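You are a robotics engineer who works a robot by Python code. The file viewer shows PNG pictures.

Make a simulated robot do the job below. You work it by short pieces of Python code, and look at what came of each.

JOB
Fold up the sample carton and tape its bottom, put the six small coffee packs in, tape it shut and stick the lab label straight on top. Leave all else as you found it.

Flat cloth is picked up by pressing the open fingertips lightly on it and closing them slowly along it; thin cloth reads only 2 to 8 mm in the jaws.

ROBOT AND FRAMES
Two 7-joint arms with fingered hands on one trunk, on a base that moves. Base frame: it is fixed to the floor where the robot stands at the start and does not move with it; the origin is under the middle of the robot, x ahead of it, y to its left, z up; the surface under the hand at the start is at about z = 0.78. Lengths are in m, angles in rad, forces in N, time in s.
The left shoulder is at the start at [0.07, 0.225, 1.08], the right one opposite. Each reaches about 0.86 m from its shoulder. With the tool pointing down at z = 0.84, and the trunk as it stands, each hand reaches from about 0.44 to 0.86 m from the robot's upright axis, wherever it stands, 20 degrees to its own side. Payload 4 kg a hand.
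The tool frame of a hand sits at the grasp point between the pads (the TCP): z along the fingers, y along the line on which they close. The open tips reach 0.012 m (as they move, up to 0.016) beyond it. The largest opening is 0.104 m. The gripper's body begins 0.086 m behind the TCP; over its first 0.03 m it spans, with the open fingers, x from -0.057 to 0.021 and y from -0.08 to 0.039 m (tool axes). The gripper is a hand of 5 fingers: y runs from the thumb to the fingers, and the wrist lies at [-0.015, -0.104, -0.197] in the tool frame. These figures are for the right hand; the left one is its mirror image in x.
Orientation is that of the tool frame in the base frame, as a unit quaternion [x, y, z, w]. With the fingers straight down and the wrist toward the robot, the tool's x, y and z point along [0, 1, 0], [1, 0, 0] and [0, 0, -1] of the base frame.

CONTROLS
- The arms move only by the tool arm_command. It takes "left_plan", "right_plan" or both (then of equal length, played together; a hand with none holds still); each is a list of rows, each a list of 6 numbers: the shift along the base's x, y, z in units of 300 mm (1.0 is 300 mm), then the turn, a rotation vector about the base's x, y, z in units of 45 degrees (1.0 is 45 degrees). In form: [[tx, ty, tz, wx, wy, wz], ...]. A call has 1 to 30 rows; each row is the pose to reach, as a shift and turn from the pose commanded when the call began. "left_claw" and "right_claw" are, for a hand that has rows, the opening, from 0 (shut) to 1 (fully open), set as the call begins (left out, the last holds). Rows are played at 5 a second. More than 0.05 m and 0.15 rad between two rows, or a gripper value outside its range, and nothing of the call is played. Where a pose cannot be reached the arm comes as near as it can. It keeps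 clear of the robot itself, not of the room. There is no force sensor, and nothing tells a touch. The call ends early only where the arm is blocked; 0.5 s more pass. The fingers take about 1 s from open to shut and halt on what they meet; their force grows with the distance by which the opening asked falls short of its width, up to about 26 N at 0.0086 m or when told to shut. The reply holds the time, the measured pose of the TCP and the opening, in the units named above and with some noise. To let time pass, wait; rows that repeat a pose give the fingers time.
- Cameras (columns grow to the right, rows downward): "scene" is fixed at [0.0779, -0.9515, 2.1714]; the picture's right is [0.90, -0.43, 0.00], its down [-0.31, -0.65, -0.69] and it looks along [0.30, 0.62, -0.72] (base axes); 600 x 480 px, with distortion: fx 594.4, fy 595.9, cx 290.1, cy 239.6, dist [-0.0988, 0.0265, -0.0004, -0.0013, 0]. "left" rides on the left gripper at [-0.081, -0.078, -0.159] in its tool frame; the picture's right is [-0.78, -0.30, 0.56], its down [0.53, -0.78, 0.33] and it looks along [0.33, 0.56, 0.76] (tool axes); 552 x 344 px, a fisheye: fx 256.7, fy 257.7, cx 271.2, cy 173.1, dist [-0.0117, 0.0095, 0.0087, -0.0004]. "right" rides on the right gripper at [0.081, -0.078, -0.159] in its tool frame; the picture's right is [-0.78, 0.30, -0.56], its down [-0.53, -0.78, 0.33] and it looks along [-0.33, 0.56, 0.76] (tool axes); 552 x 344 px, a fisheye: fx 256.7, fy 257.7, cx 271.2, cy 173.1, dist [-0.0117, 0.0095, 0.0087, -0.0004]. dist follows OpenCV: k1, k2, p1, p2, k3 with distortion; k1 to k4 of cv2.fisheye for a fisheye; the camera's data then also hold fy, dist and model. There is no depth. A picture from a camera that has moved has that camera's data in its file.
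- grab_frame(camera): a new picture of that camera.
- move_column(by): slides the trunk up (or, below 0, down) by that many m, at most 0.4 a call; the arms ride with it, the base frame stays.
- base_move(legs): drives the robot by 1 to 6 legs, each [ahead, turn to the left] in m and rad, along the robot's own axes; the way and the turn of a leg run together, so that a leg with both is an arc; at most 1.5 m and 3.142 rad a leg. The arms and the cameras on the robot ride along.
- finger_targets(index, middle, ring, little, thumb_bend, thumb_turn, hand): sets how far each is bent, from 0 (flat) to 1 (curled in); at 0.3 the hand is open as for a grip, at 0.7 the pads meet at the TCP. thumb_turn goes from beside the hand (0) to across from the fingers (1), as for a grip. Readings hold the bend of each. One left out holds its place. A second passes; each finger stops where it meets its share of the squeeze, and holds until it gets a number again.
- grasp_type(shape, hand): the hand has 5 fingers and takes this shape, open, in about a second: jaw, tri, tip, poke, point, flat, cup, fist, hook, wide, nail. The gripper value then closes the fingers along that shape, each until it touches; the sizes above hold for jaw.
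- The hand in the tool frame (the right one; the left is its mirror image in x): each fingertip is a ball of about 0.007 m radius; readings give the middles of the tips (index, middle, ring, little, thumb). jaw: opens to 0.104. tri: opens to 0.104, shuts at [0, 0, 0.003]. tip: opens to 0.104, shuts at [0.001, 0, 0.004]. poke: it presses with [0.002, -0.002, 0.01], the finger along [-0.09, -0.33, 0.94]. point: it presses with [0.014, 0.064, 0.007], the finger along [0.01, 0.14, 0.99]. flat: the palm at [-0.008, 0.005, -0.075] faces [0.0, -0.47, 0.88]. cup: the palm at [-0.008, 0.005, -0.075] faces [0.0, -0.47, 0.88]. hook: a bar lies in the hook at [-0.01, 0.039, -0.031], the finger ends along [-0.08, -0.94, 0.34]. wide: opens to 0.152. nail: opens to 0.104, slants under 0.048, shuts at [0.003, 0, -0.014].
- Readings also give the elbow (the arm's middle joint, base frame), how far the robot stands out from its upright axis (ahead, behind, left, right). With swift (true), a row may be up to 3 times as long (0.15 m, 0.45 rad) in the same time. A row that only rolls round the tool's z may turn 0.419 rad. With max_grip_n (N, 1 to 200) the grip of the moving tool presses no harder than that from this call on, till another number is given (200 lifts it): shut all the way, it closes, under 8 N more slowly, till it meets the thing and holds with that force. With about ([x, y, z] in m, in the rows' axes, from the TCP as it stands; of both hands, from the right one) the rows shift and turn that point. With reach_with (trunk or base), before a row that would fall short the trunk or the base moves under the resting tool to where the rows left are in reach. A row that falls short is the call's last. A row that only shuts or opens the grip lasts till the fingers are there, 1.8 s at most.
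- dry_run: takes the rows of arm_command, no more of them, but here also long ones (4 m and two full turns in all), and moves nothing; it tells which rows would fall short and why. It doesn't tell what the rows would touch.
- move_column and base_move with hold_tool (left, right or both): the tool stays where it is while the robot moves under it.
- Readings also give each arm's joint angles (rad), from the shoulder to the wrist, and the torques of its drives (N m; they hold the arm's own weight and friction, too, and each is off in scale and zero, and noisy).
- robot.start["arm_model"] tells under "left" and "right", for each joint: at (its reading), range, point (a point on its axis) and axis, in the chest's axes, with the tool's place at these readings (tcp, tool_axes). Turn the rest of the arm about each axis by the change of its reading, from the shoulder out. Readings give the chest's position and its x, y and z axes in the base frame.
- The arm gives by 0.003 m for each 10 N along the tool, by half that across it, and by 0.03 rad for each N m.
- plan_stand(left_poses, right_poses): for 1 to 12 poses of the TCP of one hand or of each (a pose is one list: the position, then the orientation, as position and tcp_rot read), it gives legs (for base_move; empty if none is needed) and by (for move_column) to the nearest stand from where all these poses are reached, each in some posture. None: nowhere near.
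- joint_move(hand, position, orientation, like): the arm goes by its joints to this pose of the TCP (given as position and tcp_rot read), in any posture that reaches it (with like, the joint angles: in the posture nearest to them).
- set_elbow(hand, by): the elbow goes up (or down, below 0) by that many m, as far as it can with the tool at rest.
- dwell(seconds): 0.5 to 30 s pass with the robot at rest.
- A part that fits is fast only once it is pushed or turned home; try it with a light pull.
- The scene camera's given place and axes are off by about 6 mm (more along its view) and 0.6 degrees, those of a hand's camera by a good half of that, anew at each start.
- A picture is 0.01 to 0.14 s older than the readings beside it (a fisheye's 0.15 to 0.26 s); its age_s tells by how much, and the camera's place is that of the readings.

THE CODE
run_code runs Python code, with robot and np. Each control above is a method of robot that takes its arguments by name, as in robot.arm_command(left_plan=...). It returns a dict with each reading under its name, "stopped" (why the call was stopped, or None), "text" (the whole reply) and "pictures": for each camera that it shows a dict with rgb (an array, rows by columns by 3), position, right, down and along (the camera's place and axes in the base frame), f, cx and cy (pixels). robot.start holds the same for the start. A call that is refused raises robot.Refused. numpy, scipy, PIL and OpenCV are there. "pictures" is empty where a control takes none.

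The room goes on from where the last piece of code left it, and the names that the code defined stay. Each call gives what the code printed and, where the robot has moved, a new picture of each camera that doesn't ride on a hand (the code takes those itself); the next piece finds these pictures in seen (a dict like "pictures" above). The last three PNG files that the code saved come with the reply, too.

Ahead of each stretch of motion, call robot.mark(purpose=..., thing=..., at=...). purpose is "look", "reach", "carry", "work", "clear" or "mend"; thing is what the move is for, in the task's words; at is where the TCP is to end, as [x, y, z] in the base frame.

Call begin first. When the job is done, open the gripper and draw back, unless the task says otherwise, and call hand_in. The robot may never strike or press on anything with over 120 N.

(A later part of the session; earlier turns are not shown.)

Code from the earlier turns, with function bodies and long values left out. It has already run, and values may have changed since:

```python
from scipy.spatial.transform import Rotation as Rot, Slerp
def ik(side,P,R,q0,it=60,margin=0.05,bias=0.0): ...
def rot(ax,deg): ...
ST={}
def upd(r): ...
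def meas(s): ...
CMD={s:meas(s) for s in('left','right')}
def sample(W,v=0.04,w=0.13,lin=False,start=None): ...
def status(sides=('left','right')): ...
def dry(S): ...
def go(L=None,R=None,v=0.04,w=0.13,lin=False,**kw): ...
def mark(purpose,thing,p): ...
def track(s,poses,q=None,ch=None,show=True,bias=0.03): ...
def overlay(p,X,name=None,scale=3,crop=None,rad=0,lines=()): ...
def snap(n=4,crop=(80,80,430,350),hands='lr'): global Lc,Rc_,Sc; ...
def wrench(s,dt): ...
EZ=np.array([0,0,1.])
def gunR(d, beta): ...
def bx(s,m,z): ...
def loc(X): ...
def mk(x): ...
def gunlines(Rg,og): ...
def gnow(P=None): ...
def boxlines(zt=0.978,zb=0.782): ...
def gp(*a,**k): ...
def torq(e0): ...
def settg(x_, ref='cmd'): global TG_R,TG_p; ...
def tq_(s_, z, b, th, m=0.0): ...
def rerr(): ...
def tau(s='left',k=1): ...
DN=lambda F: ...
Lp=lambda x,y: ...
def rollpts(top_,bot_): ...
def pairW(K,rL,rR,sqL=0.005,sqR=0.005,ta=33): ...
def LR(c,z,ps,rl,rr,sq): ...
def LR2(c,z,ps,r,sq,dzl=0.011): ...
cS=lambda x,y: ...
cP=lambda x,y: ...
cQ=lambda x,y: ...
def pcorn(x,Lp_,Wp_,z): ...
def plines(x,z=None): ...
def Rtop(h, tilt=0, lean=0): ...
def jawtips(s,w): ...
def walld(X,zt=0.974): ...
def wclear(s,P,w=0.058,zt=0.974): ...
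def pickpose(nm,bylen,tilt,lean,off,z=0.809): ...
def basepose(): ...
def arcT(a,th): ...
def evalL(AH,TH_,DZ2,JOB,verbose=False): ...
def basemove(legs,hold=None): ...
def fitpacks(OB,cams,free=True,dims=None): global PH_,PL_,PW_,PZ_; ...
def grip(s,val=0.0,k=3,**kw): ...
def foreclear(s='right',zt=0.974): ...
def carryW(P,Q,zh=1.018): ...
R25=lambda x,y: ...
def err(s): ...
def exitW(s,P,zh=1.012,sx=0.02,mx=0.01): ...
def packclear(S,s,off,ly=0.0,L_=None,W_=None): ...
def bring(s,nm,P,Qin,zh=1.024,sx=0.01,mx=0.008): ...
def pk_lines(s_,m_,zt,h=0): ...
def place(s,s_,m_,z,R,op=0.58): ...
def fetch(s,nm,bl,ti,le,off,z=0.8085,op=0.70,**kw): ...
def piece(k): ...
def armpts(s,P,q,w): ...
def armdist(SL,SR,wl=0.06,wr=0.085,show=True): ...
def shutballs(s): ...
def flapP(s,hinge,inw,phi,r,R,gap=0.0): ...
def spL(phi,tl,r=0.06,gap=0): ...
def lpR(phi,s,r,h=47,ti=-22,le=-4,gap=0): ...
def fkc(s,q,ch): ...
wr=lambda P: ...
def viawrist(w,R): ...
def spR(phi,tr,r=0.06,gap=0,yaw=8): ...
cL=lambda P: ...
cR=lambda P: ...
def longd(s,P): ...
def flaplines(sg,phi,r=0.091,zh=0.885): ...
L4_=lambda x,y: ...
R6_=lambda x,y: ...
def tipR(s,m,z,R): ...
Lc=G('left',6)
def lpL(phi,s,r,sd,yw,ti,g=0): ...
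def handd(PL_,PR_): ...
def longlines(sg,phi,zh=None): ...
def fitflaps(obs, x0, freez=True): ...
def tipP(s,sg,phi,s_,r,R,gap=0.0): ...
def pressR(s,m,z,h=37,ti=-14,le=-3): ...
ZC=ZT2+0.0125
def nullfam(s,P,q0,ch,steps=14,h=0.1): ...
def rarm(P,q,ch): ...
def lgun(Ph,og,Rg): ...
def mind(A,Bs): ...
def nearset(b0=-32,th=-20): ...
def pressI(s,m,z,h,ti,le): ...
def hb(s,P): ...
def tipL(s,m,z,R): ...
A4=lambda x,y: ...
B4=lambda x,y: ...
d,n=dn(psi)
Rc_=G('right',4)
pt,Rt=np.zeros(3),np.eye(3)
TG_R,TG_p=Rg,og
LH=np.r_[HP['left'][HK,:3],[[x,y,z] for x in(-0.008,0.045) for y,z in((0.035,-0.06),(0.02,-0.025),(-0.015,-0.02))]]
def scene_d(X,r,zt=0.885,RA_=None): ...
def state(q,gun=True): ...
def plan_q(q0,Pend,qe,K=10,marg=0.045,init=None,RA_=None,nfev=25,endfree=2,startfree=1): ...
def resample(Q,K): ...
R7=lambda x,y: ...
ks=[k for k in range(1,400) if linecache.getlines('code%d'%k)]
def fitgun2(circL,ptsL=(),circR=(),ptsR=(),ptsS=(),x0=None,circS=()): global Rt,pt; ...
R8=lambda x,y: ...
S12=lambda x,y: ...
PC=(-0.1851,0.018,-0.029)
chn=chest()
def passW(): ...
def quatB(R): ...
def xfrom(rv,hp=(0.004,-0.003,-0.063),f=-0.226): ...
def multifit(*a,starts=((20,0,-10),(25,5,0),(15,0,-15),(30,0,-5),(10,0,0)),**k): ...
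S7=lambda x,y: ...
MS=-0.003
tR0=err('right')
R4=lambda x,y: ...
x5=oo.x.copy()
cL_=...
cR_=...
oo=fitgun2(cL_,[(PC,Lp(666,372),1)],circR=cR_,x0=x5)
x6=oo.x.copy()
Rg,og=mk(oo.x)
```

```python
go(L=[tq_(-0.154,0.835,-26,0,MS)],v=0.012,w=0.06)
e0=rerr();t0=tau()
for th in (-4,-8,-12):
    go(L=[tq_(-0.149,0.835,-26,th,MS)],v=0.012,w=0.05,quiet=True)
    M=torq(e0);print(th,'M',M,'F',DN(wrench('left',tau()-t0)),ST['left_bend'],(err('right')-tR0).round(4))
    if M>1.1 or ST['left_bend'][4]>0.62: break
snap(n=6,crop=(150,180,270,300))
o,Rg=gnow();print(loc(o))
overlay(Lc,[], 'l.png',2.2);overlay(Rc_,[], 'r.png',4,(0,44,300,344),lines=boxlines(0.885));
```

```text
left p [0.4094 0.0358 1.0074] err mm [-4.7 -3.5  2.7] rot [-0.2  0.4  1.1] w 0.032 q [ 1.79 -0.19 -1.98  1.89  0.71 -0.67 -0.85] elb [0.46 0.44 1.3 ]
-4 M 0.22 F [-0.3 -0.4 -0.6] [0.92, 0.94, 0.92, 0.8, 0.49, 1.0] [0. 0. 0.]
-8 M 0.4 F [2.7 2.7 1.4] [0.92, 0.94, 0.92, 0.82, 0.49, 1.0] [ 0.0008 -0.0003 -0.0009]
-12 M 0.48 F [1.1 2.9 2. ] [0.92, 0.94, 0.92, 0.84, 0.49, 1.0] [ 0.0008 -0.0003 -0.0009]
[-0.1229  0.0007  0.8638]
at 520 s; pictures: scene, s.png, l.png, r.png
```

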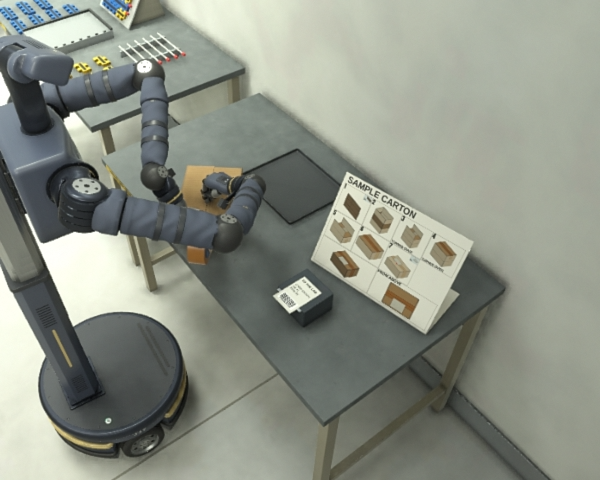

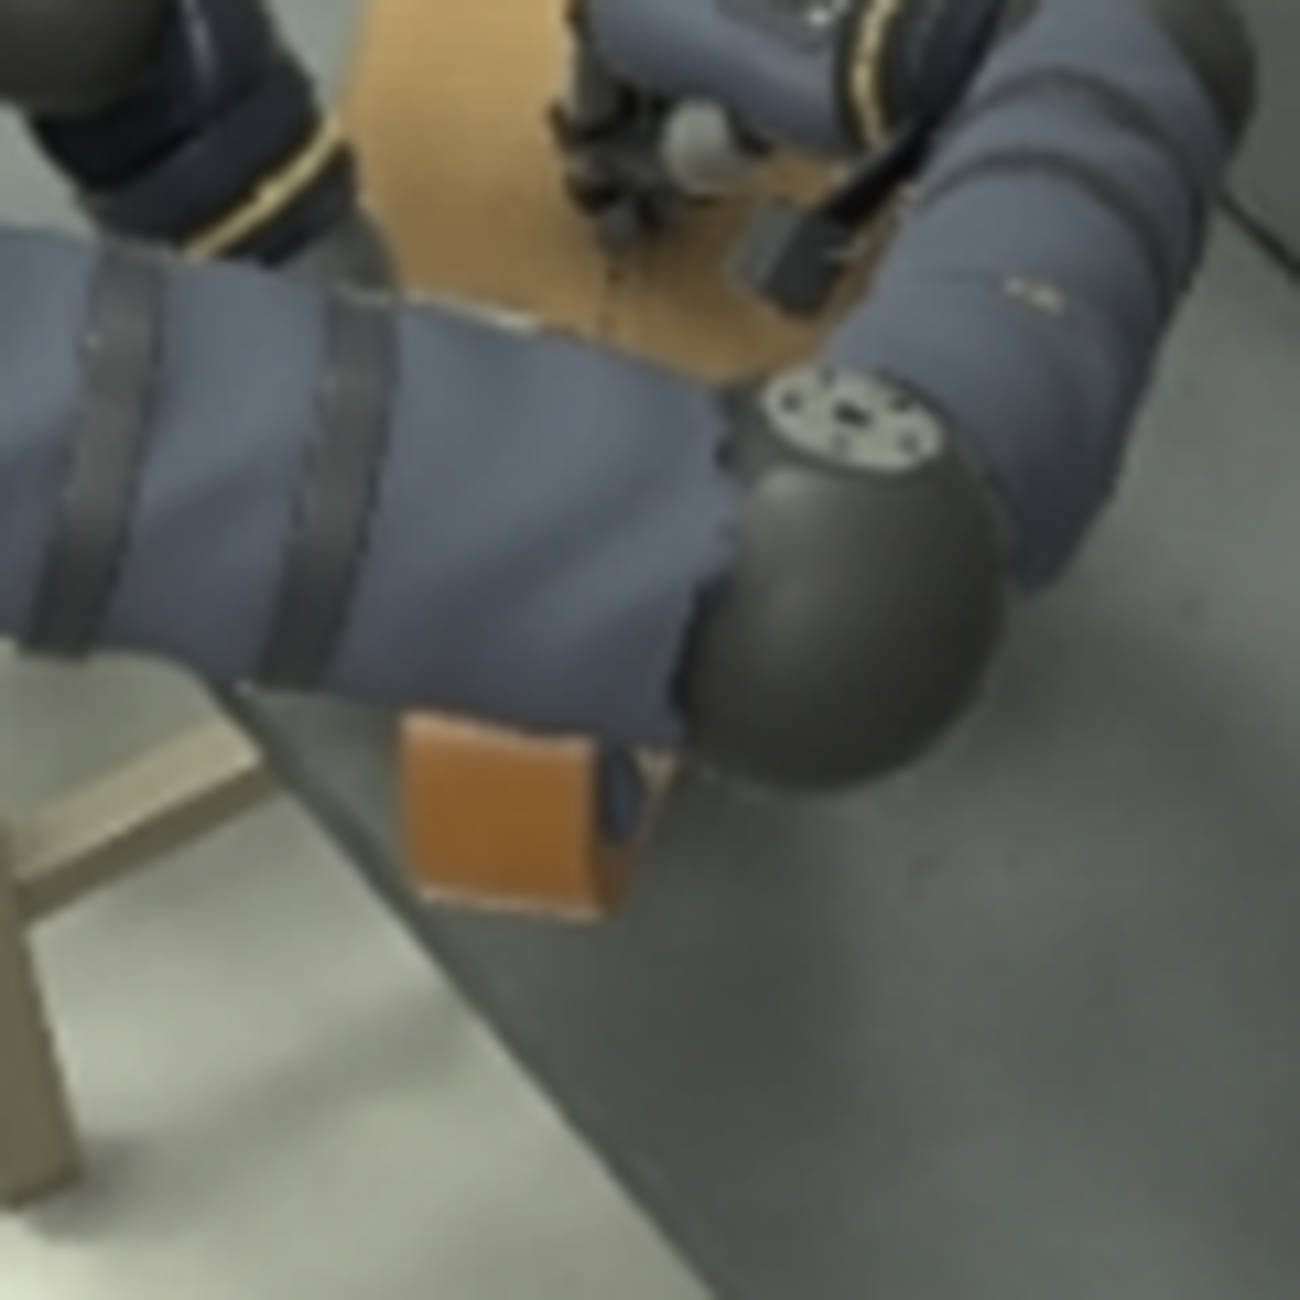

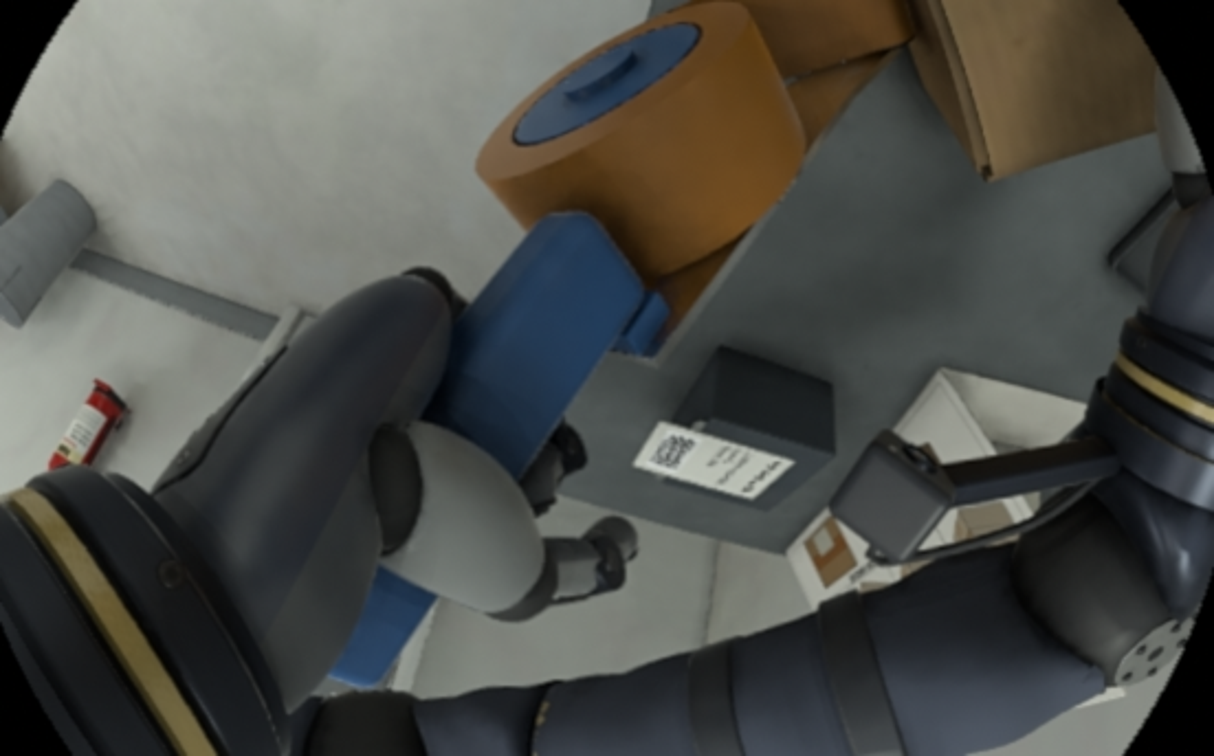

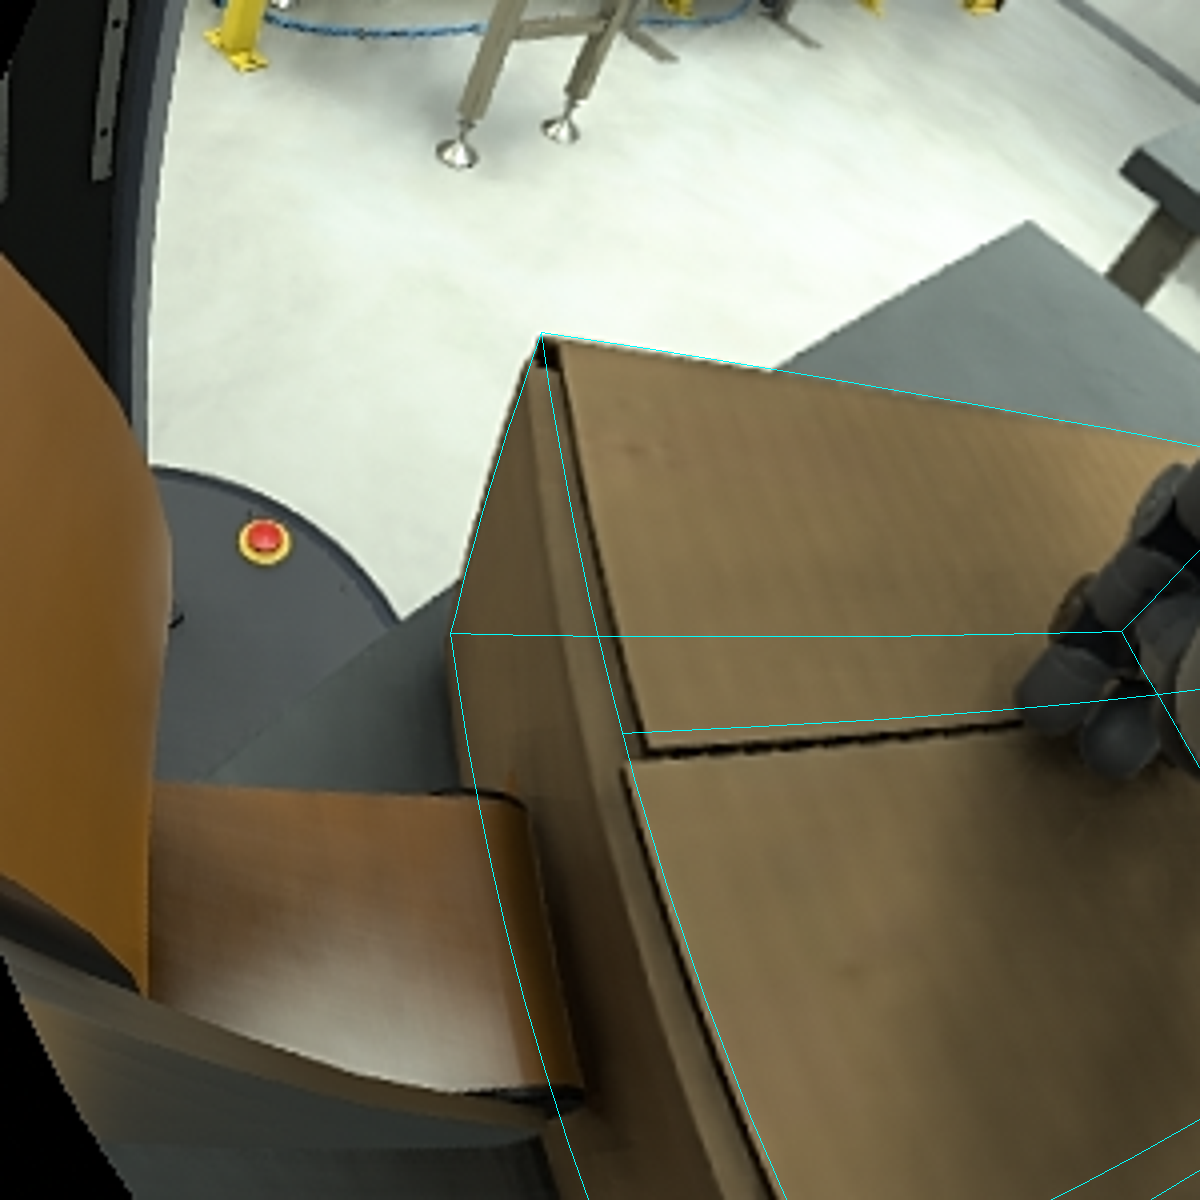

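```python
upd(robot.finger_targets(little=0.74,hand='left'));print('M',torq(e0),'F',DN(wrench('left',tau()-t0)),ST['left_bend'],ST['left_fingertips'])
snap(n=6,crop=(150,180,270,300))
overlay(Lc,[], 'l.png',2.2);overlay(Rc_,[], 'r.png',4,(0,44,300,344),lines=boxlines(0.885));
```

```text
M 0.36 F [0.4 0.9 0.4] [0.92, 0.94, 0.92, 0.75, 0.48, 1.0] [[-0.0046, -0.0122, -0.0429], [0.011, -0.0183, -0.0463], [0.0238, -0.0167, -0.0465], [0.0397, 0.0003, -0.018], [0.0021, -0.0217, 0.0027]]
at 521 s; pictures: scene, s.png, l.png, r.png
```

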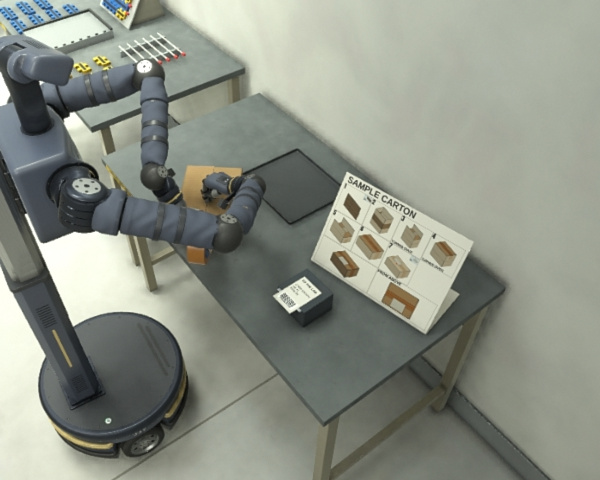

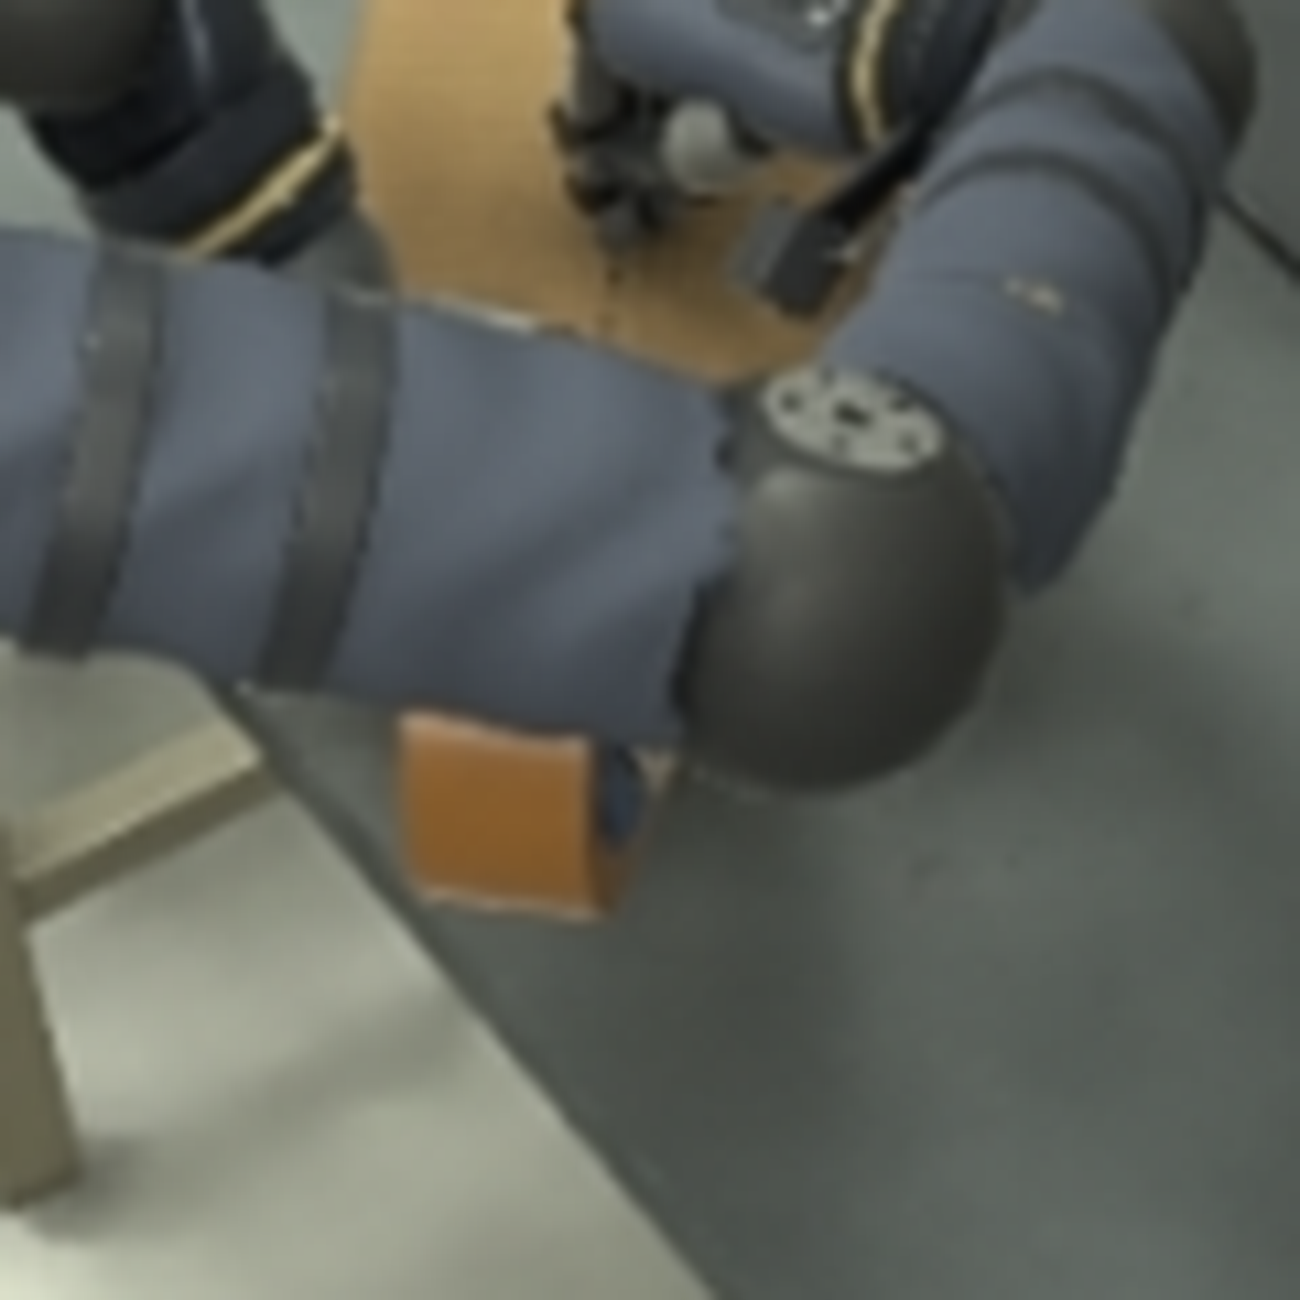

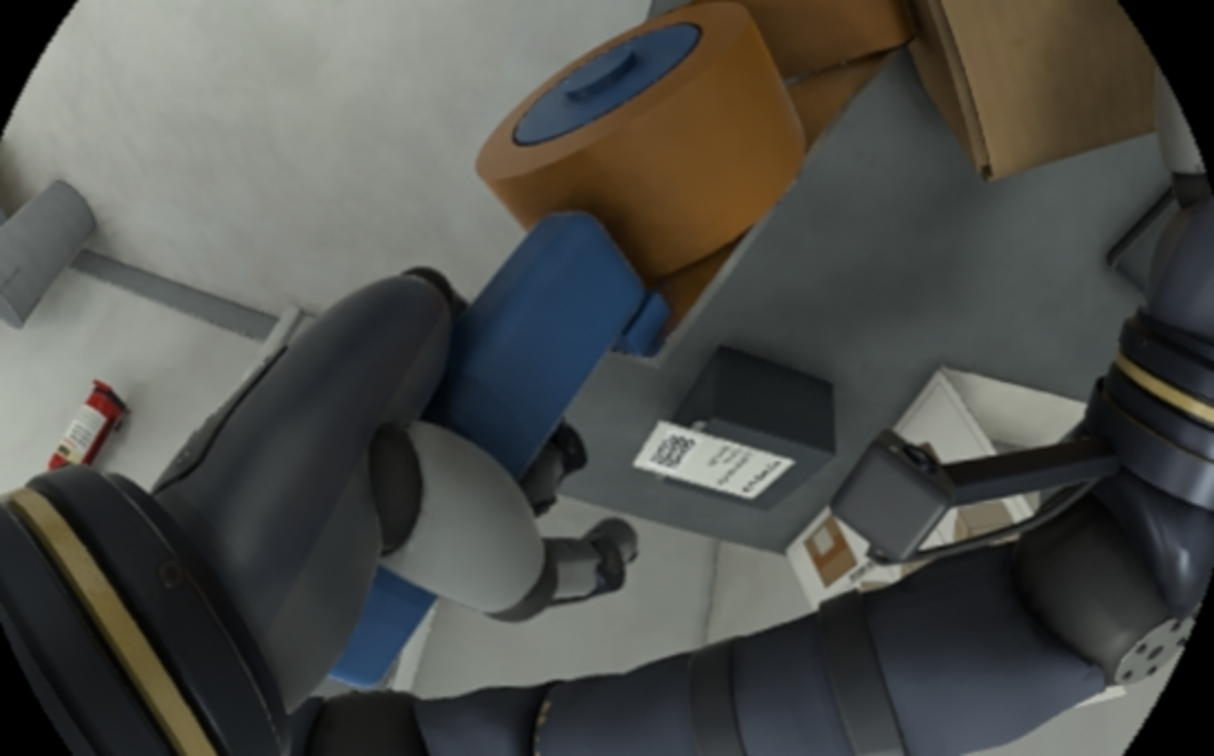

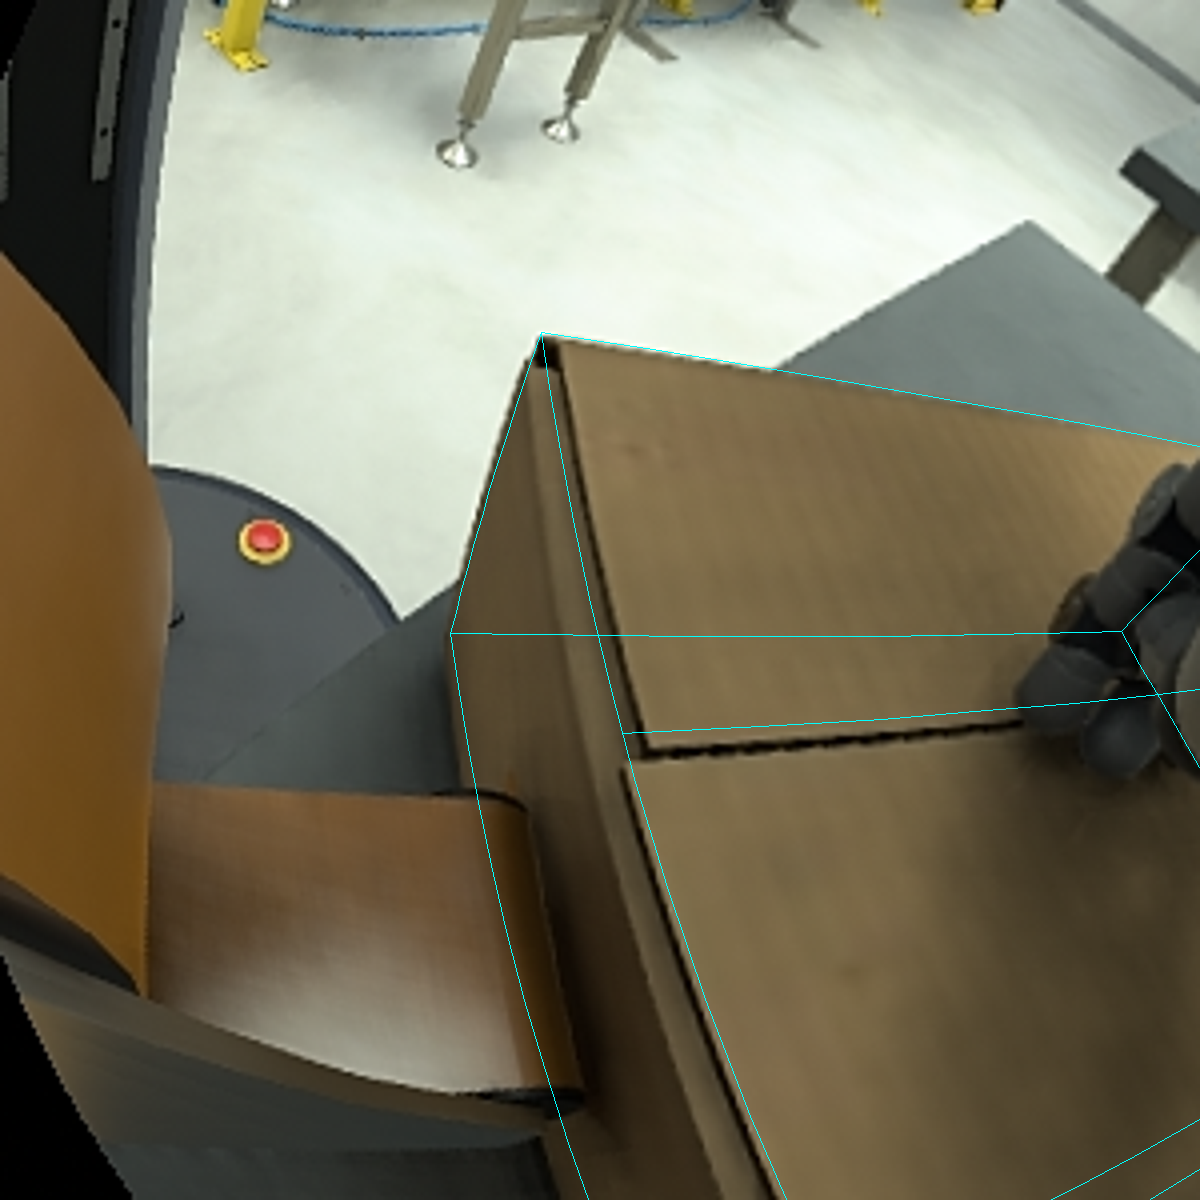

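```python
upd(robot.finger_targets(index=1.0,middle=1.0,ring=1.0,little=1.0,thumb_bend=1.0,hand='left'));print('M',torq(e0),ST['left_bend'],ST['left_fingertips'])
for th in (-16,):
    go(L=[tq_(-0.149,0.835,-26,th,MS)],v=0.012,w=0.05,quiet=True)
    M=torq(e0);print(th,'M',M,'F',DN(wrench('left',tau()-t0)),ST['left_bend'],(err('right')-tR0).round(4),ST['left_fingertips'])
snap(n=6,crop=(150,180,270,300))
print(rerr(),e0,tau()-t0)
overlay(Lc,[], 'l.png',2.2);overlay(Rc_,[], 'r.png',4,(0,44,300,344),lines=boxlines(0.885));
```

```text
M 0.36 [0.92, 0.93, 0.93, 0.83, 0.47, 1.0] [[-0.0046, -0.0117, -0.0439], [0.0103, -0.0164, -0.0457], [0.0243, -0.0182, -0.0491], [0.0333, -0.0173, -0.032], [0.0038, -0.0203, 0.002]]
-16 M 0.97 F [ 4.9  1.9 -0.6] [0.92, 0.93, 0.93, 0.87, 0.47, 1.0] [ 0.0007 -0.0004 -0.0009] [[-0.0054, -0.0124, -0.0431], [0.0103, -0.0164, -0.0457], [0.0243, -0.0182, -0.0491], [0.033, -0.02, -0.0395], [0.0046, -0.0199, 0.0016]]
[-1.4914  1.3762  1.6159] [-0.1554  0.363   1.1045] [ 0.8   1.05 -2.4  -0.03 -0.1  -1.92 -0.67]
at 523 s; pictures: scene, s.png, l.png, r.png
```

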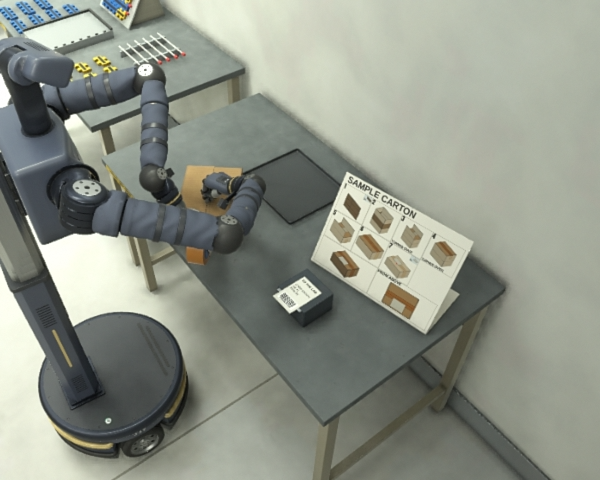

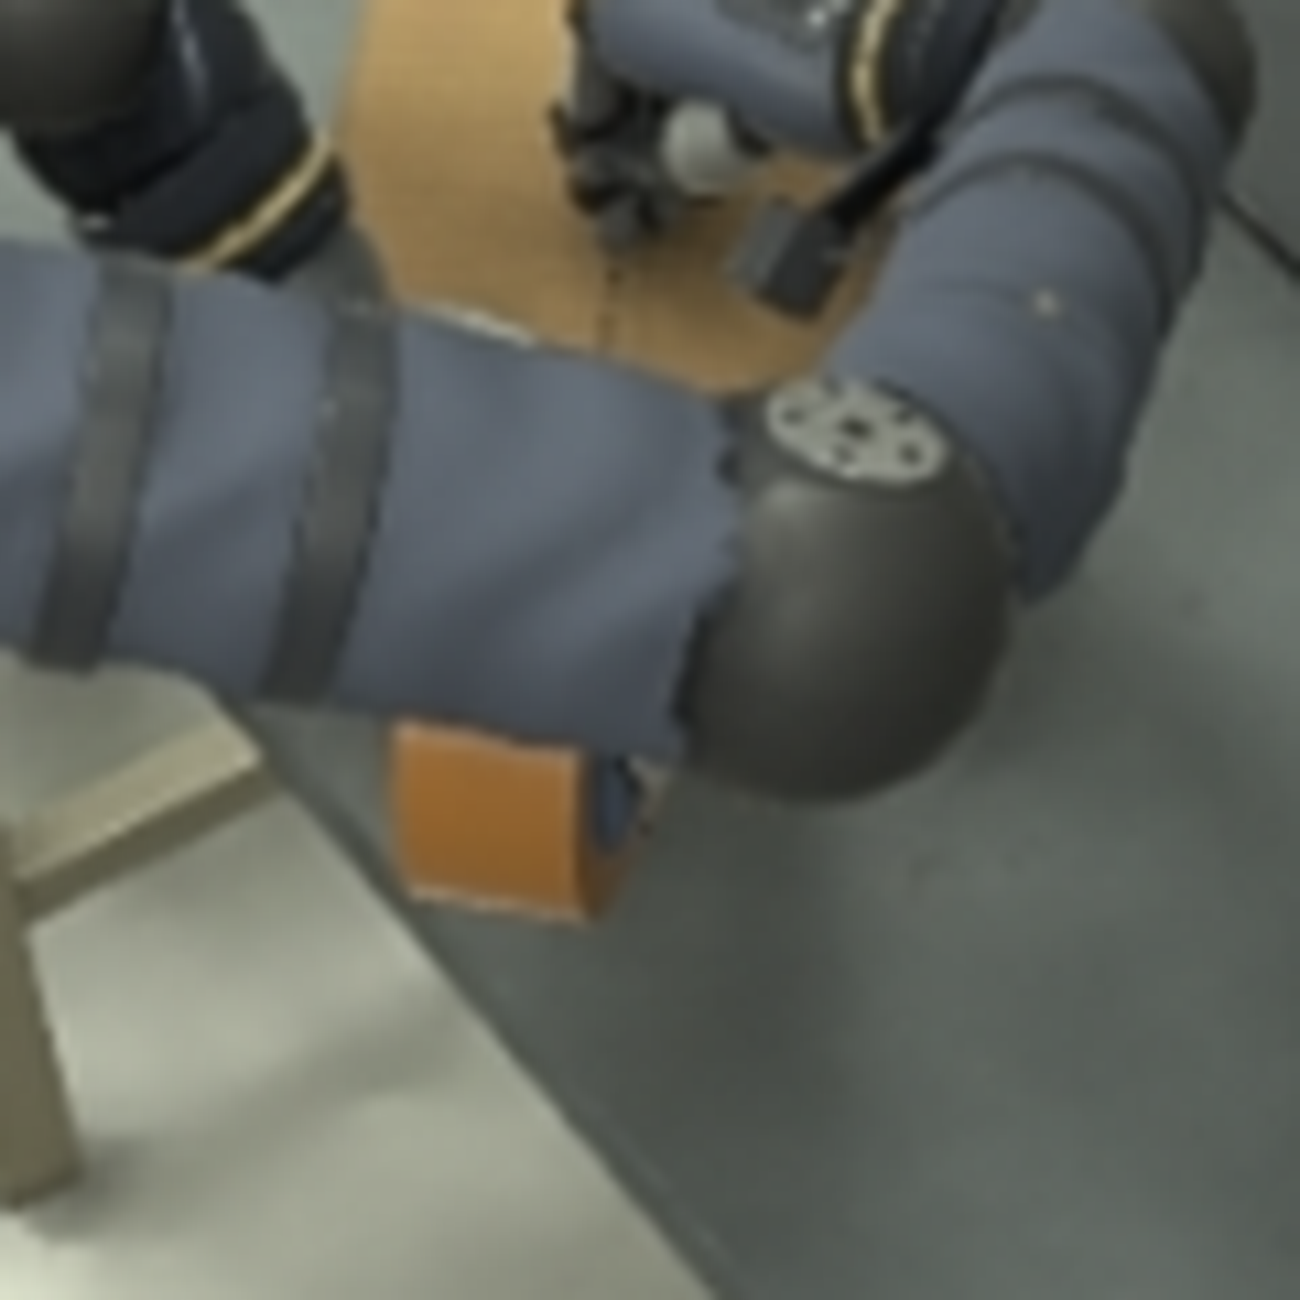

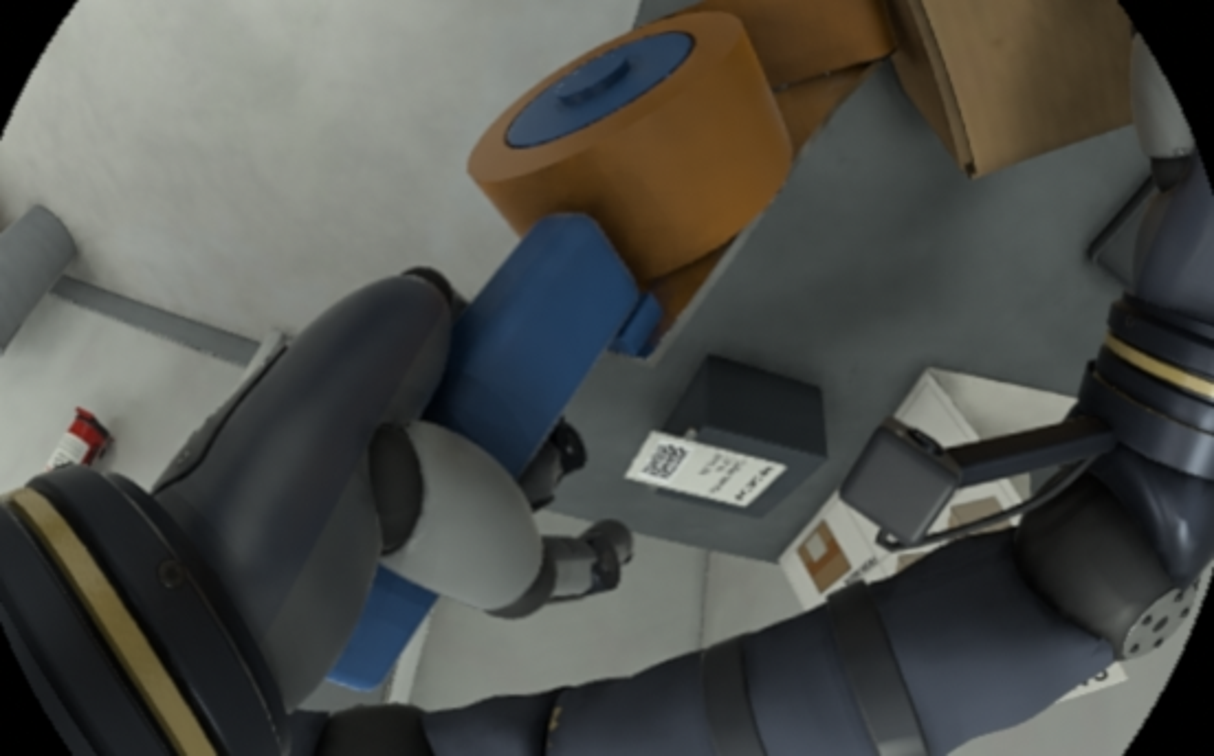

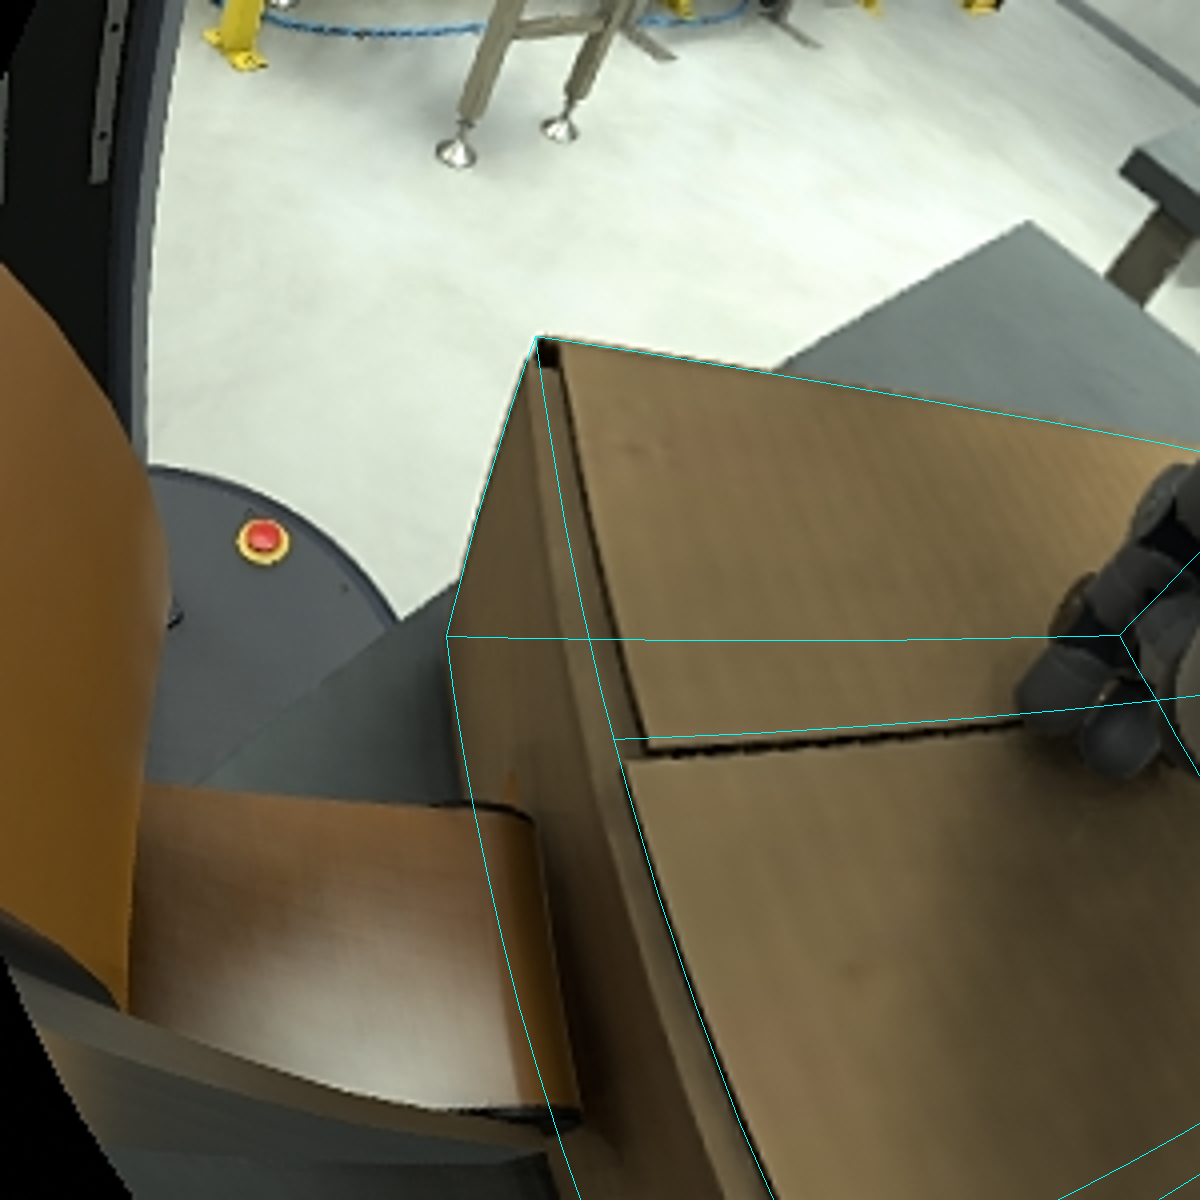

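```python
cL_=rollpts([(468,170),(485,181),(560,162),(640,122),(710,72),(744,30),(720,12),(660,22),(590,52),(510,110)],[(660,277),(720,250),(765,210),(790,170)])
cR_=[(((0,0),0.0123,-0.025),[R4(*p) for p in [(450,1110),(520,1106),(580,1114),(555,1135)]]),(((0,0),0.0123,0.026),[R4(*p) for p in [(440,803),(490,802),(532,822)]])]
oo=multifit(cL_,[(PC,Lp(653,362),1)],circR=cR_,starts=((20,5,-40),(15,8,-45),(25,10,-38)));x7=oo.x.copy()
Rg,og=mk(oo.x);print('handle in tool',(Rt.T@(og+Rg@[-0.19,0.031,0]-pt)).round(3),(Rt.T@(og+Rg@[-0.26,0.031,0]-pt)).round(3),'fist',loc(og+Rg@[-0.225,0.031,0]))
overlay(Lc,[og+Rg@PC], 'l.png',2.2,lines=gunlines(Rg,og));overlay(Rc_,[og+Rg@PC], 'r.png',4,(0,44,300,344),lines=gunlines(Rg,og)+boxlines(0.885));
status()
```

```text
[-0.1902  0.1216 -0.0048] [  9.9  14.7 -42.4] rms mm 0.85 roller [-0.1488 -0.0153  0.8351] lean -26.1 axis [0.133 0.991 0.018]
[-0.1902  0.1213 -0.0048] [  9.9  14.7 -42.1] rms mm 0.86 roller [-0.1487 -0.0154  0.8353] lean -26.3 axis [0.133 0.991 0.019]
[-0.1901  0.1213 -0.0048] [  9.9  14.7 -42.2] rms mm 0.86 roller [-0.1488 -0.0154  0.8354] lean -26.3 axis [0.133 0.991 0.018]
handle in tool [-0.034  0.022 -0.058] [ 0.016 -0.023 -0.078] fist [-0.2752 -0.0018  1.0233]
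left p [0.4144 0.0428 1.0052] err mm [-6.4 -4.7  2.6] rot [-1.5  1.4  1.6] w 0.0324 q [ 1.72 -0.24 -1.88  1.85  0.9  -0.96 -1.18] elb [0.46 0.42 1.28]
right p [0.517  0.273  0.8933] err mm [-5.4  3.5  8.9] rot [ 0.4 -0.7  0.1] w 0.0 q [ 1.22  0.56 -1.66  1.39  2.49 -0.99 -1.56] elb [ 0.37 -0.08  1.13]
at 523 s; pictures: l.png, r.png
```

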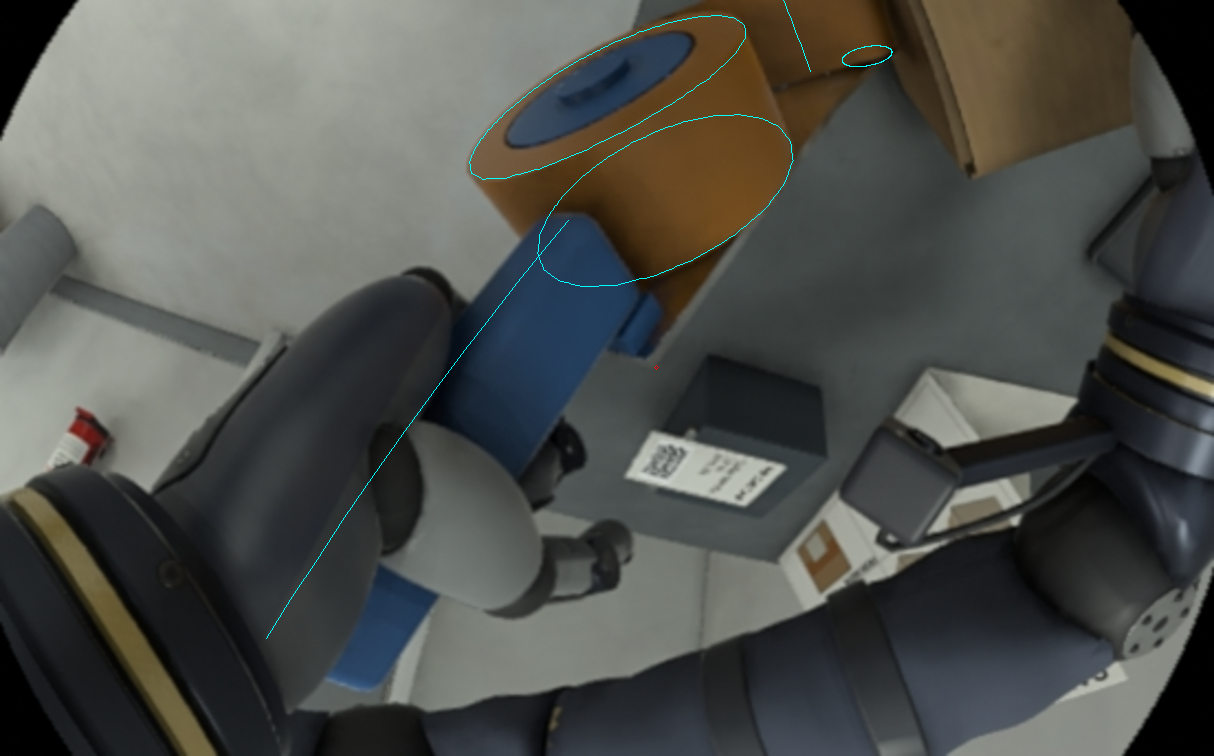

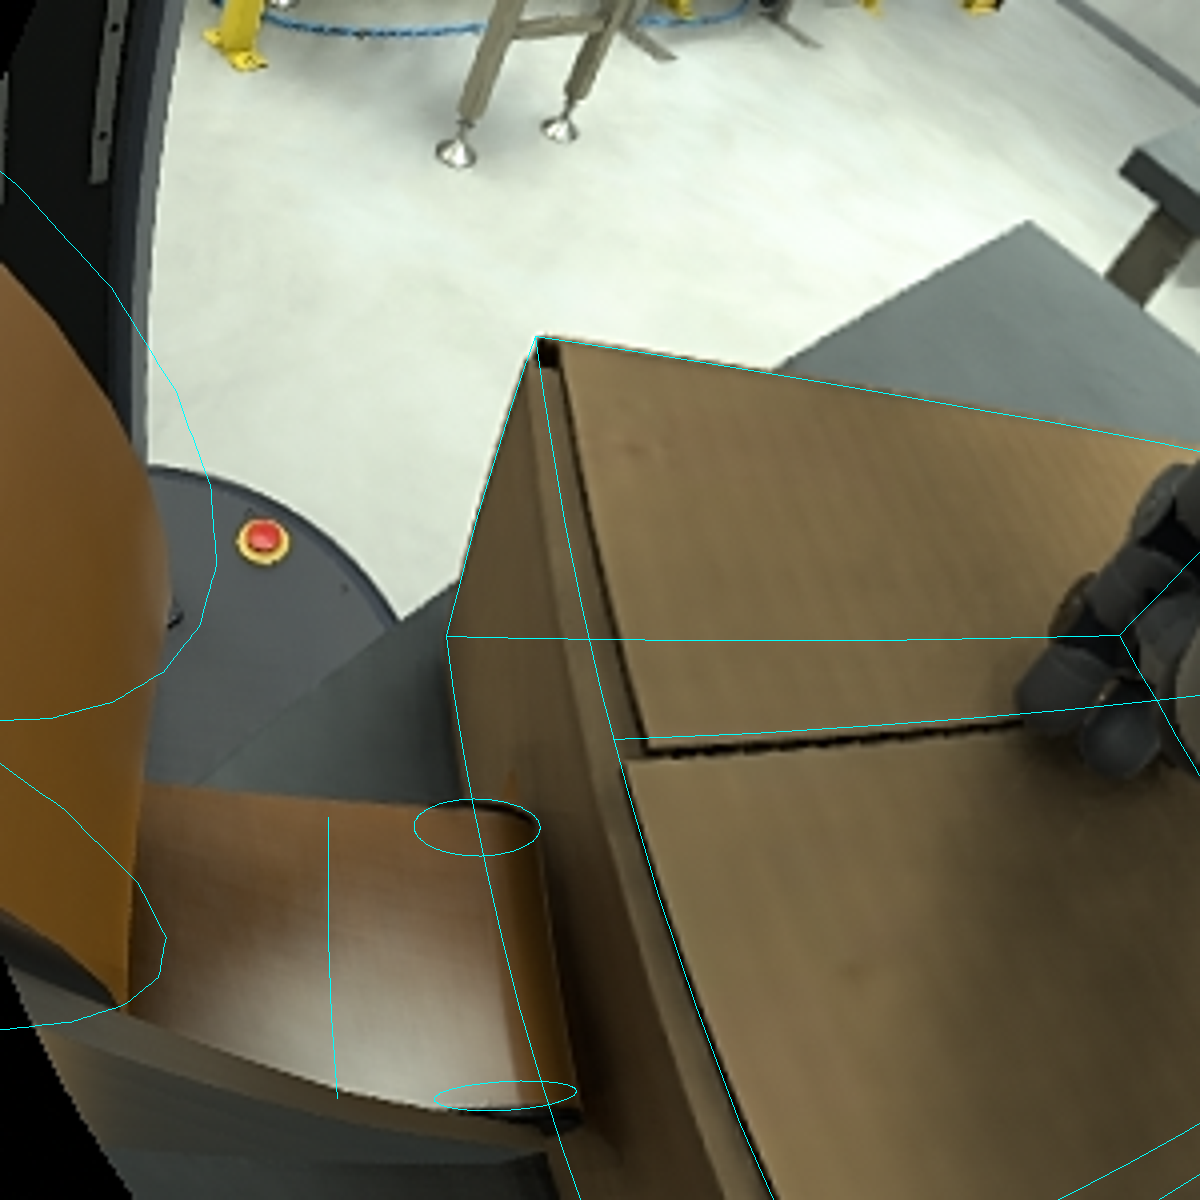

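```python
def setunl(Rg,o,Fs,Fz,cth=0.105,c0=0.00035):
    global TG_R,TG_p
    b=np.arctan2(-Rg[:,0]@d,-Rg[2,0]);h=np.array([np.sin(b),np.cos(b)]);l=np.array([-np.cos(b),np.sin(b)]);r=-0.22*h-0.031*l
    th=np.degrees(cth*(r[0]*Fz-r[1]*Fs));g0=o+Rg@[-0.22,0.031,0];Rb=rot(n,th)
    Ru=Rb@Rg;ou=g0+Rb@(o-g0)-c0*(Fs*d+Fz*EZ);p_,R_=CMD['left'];TG_R=R_.T@Ru;TG_p=R_.T@(ou-p_);print('th',round(th,1),'unloaded',loc(ou))
setunl(Rg,og,-5.2,0)
P=gp(-0.1488,0.8352,-26.2,-5.2,0,-0.0153);print('check',((P[0]-CMD['left'][0])*1000).round(1),np.degrees(Rot.from_matrix(P[1]@CMD['left'][1].T).as_rotvec()).round(1))
spec=[(-0.149,0.838,-27,-6.3,0,-0.012),(-0.149,0.855,-28,-6.5,0,-0.007),(-0.149,0.874,-28,-6.5,0,-0.003),(-0.1485,0.882,-28,-6.5,0.5,-0.003),(-0.1465,0.889,-24,-5.5,3.5,-0.003),(-0.142,0.894,-13,-4,5.7,-0.003),(-0.135,ZC,0,-2,7.5,-0.003),(-0.122,ZC,6,-1.5,9,-0.003)]
RA=rarm(meas('right'),np.array(ST['right_joint angles']),chn)[:2]
q=np.array(ST['left_joint angles'])
for sp in spec:
    P=gp(*sp);q,e,a,el=ik('left',chn[1].T@(P[0]-chn[0]),chn[1].T@P[1],q,it=40,bias=0.04);P_,X,rr,own=state(q,gun=False)
    print(sp[:3],q.round(2),round(e,3),[round(float(v.min()),3) for v in scene_d(X,rr)],mind(RA,[lgun(P,bx(sp[0],sp[5],sp[1]),gunR(d,sp[2]))]))
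S=sample({'left':[gp(*sp) for sp in spec]},0.012,0.06);print(len(S['left']),dry(S)[:100])
```

```text
th -5.8 unloaded [-0.1292 -0.0153  0.8485]
check [16.7 -2.3  1.3] [-1.2 -1.3  7.5]
(-0.149, 0.838, -27) [ 1.58 -0.24 -1.8   1.8   0.83 -1.19 -1.24] 0.0 [0.162, 0.192, 0.487, 0.09, 0.027] [(0.027, 12)]
(-0.149, 0.855, -28) [ 1.59 -0.25 -1.76  1.82  0.85 -1.24 -1.26] 0.0 [0.174, 0.206, 0.493, 0.085, 0.022] [(0.022, 12)]
(-0.149, 0.874, -28) [ 1.62 -0.25 -1.72  1.84  0.89 -1.27 -1.27] 0.0 [0.186, 0.225, 0.496, 0.081, 0.018] [(0.018, 12)]
(-0.1485, 0.882, -28) [ 1.63 -0.24 -1.7   1.84  0.91 -1.27 -1.27] 0.0 [0.192, 0.233, 0.496, 0.081, 0.016] [(0.016, 12)]
(-0.1465, 0.889, -24) [ 1.61 -0.14 -1.65  1.9   0.9  -1.21 -1.27] 0.0 [0.197, 0.25, 0.468, 0.089, 0.015] [(0.015, 12)]
(-0.142, 0.894, -13) [ 1.55  0.08 -1.56  2.01  0.93 -1.05 -1.3 ] 0.0 [0.198, 0.276, 0.402, 0.115, 0.036] [(0.023, 21)]
(-0.135, 0.8975, 0) [ 1.47  0.33 -1.48  2.06  1.05 -0.82 -1.41] 0.0 [0.198, 0.296, 0.326, 0.16, 0.05] [(0.023, 21)]
(-0.122, 0.8975, 6) [ 1.43  0.46 -1.45  2.06  1.18 -0.7  -1.54] 0.0 [0.197, 0.299, 0.292, 0.189, 0.063] [(0.023, 26)]
20 every row is in reach
left fingertips at the last pose, as now bent (base frame): [[0.441, 0.285, 1.
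at 523 s; pictures: scene
```

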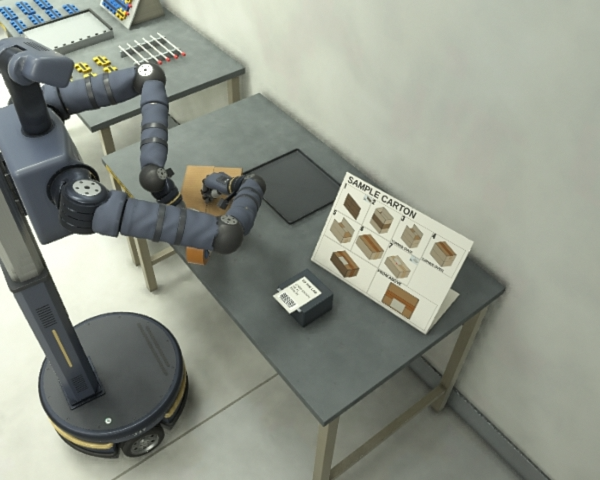

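```python
setunl(rot(EZ,2.6)@Rg,og,-5.2,0)
W=[gp(*sp) for sp in [(-0.149,0.837,-26,-6.3,0,-0.014),(-0.149,0.855,-26,-6.5,0,-0.008),(-0.149,0.874,-26,-6.5,0,-0.003)]]
mark('work','tape on the carton top: roll up the near wall',W[-1][0])
go(L=W,v=0.007,w=0.04)
print('M',torq(e0),ST['left_bend'],(err('right')-tR0).round(4))
snap(n=6,crop=(150,180,270,300))
overlay(Lc,[], 'l.png',2.2);overlay(Rc_,[], 'r.png',4,(0,44,300,344),lines=boxlines(0.885));
```

```text
th -5.7 unloaded [-0.1292 -0.0153  0.8485]
left p [0.4168 0.051  1.0418] err mm [-5.7 -4.5 -0.3] rot [-2.   1.7  1.4] w 0.0321 q [ 1.53 -0.19 -1.68  1.88  0.83 -1.27 -1.28] elb [0.46 0.43 1.22]
M 1.34 [0.92, 0.93, 0.93, 0.88, 0.47, 1.0] [ 0.0007 -0.0005 -0.0009]
at 525 s; pictures: scene, s.png, l.png, r.png
```

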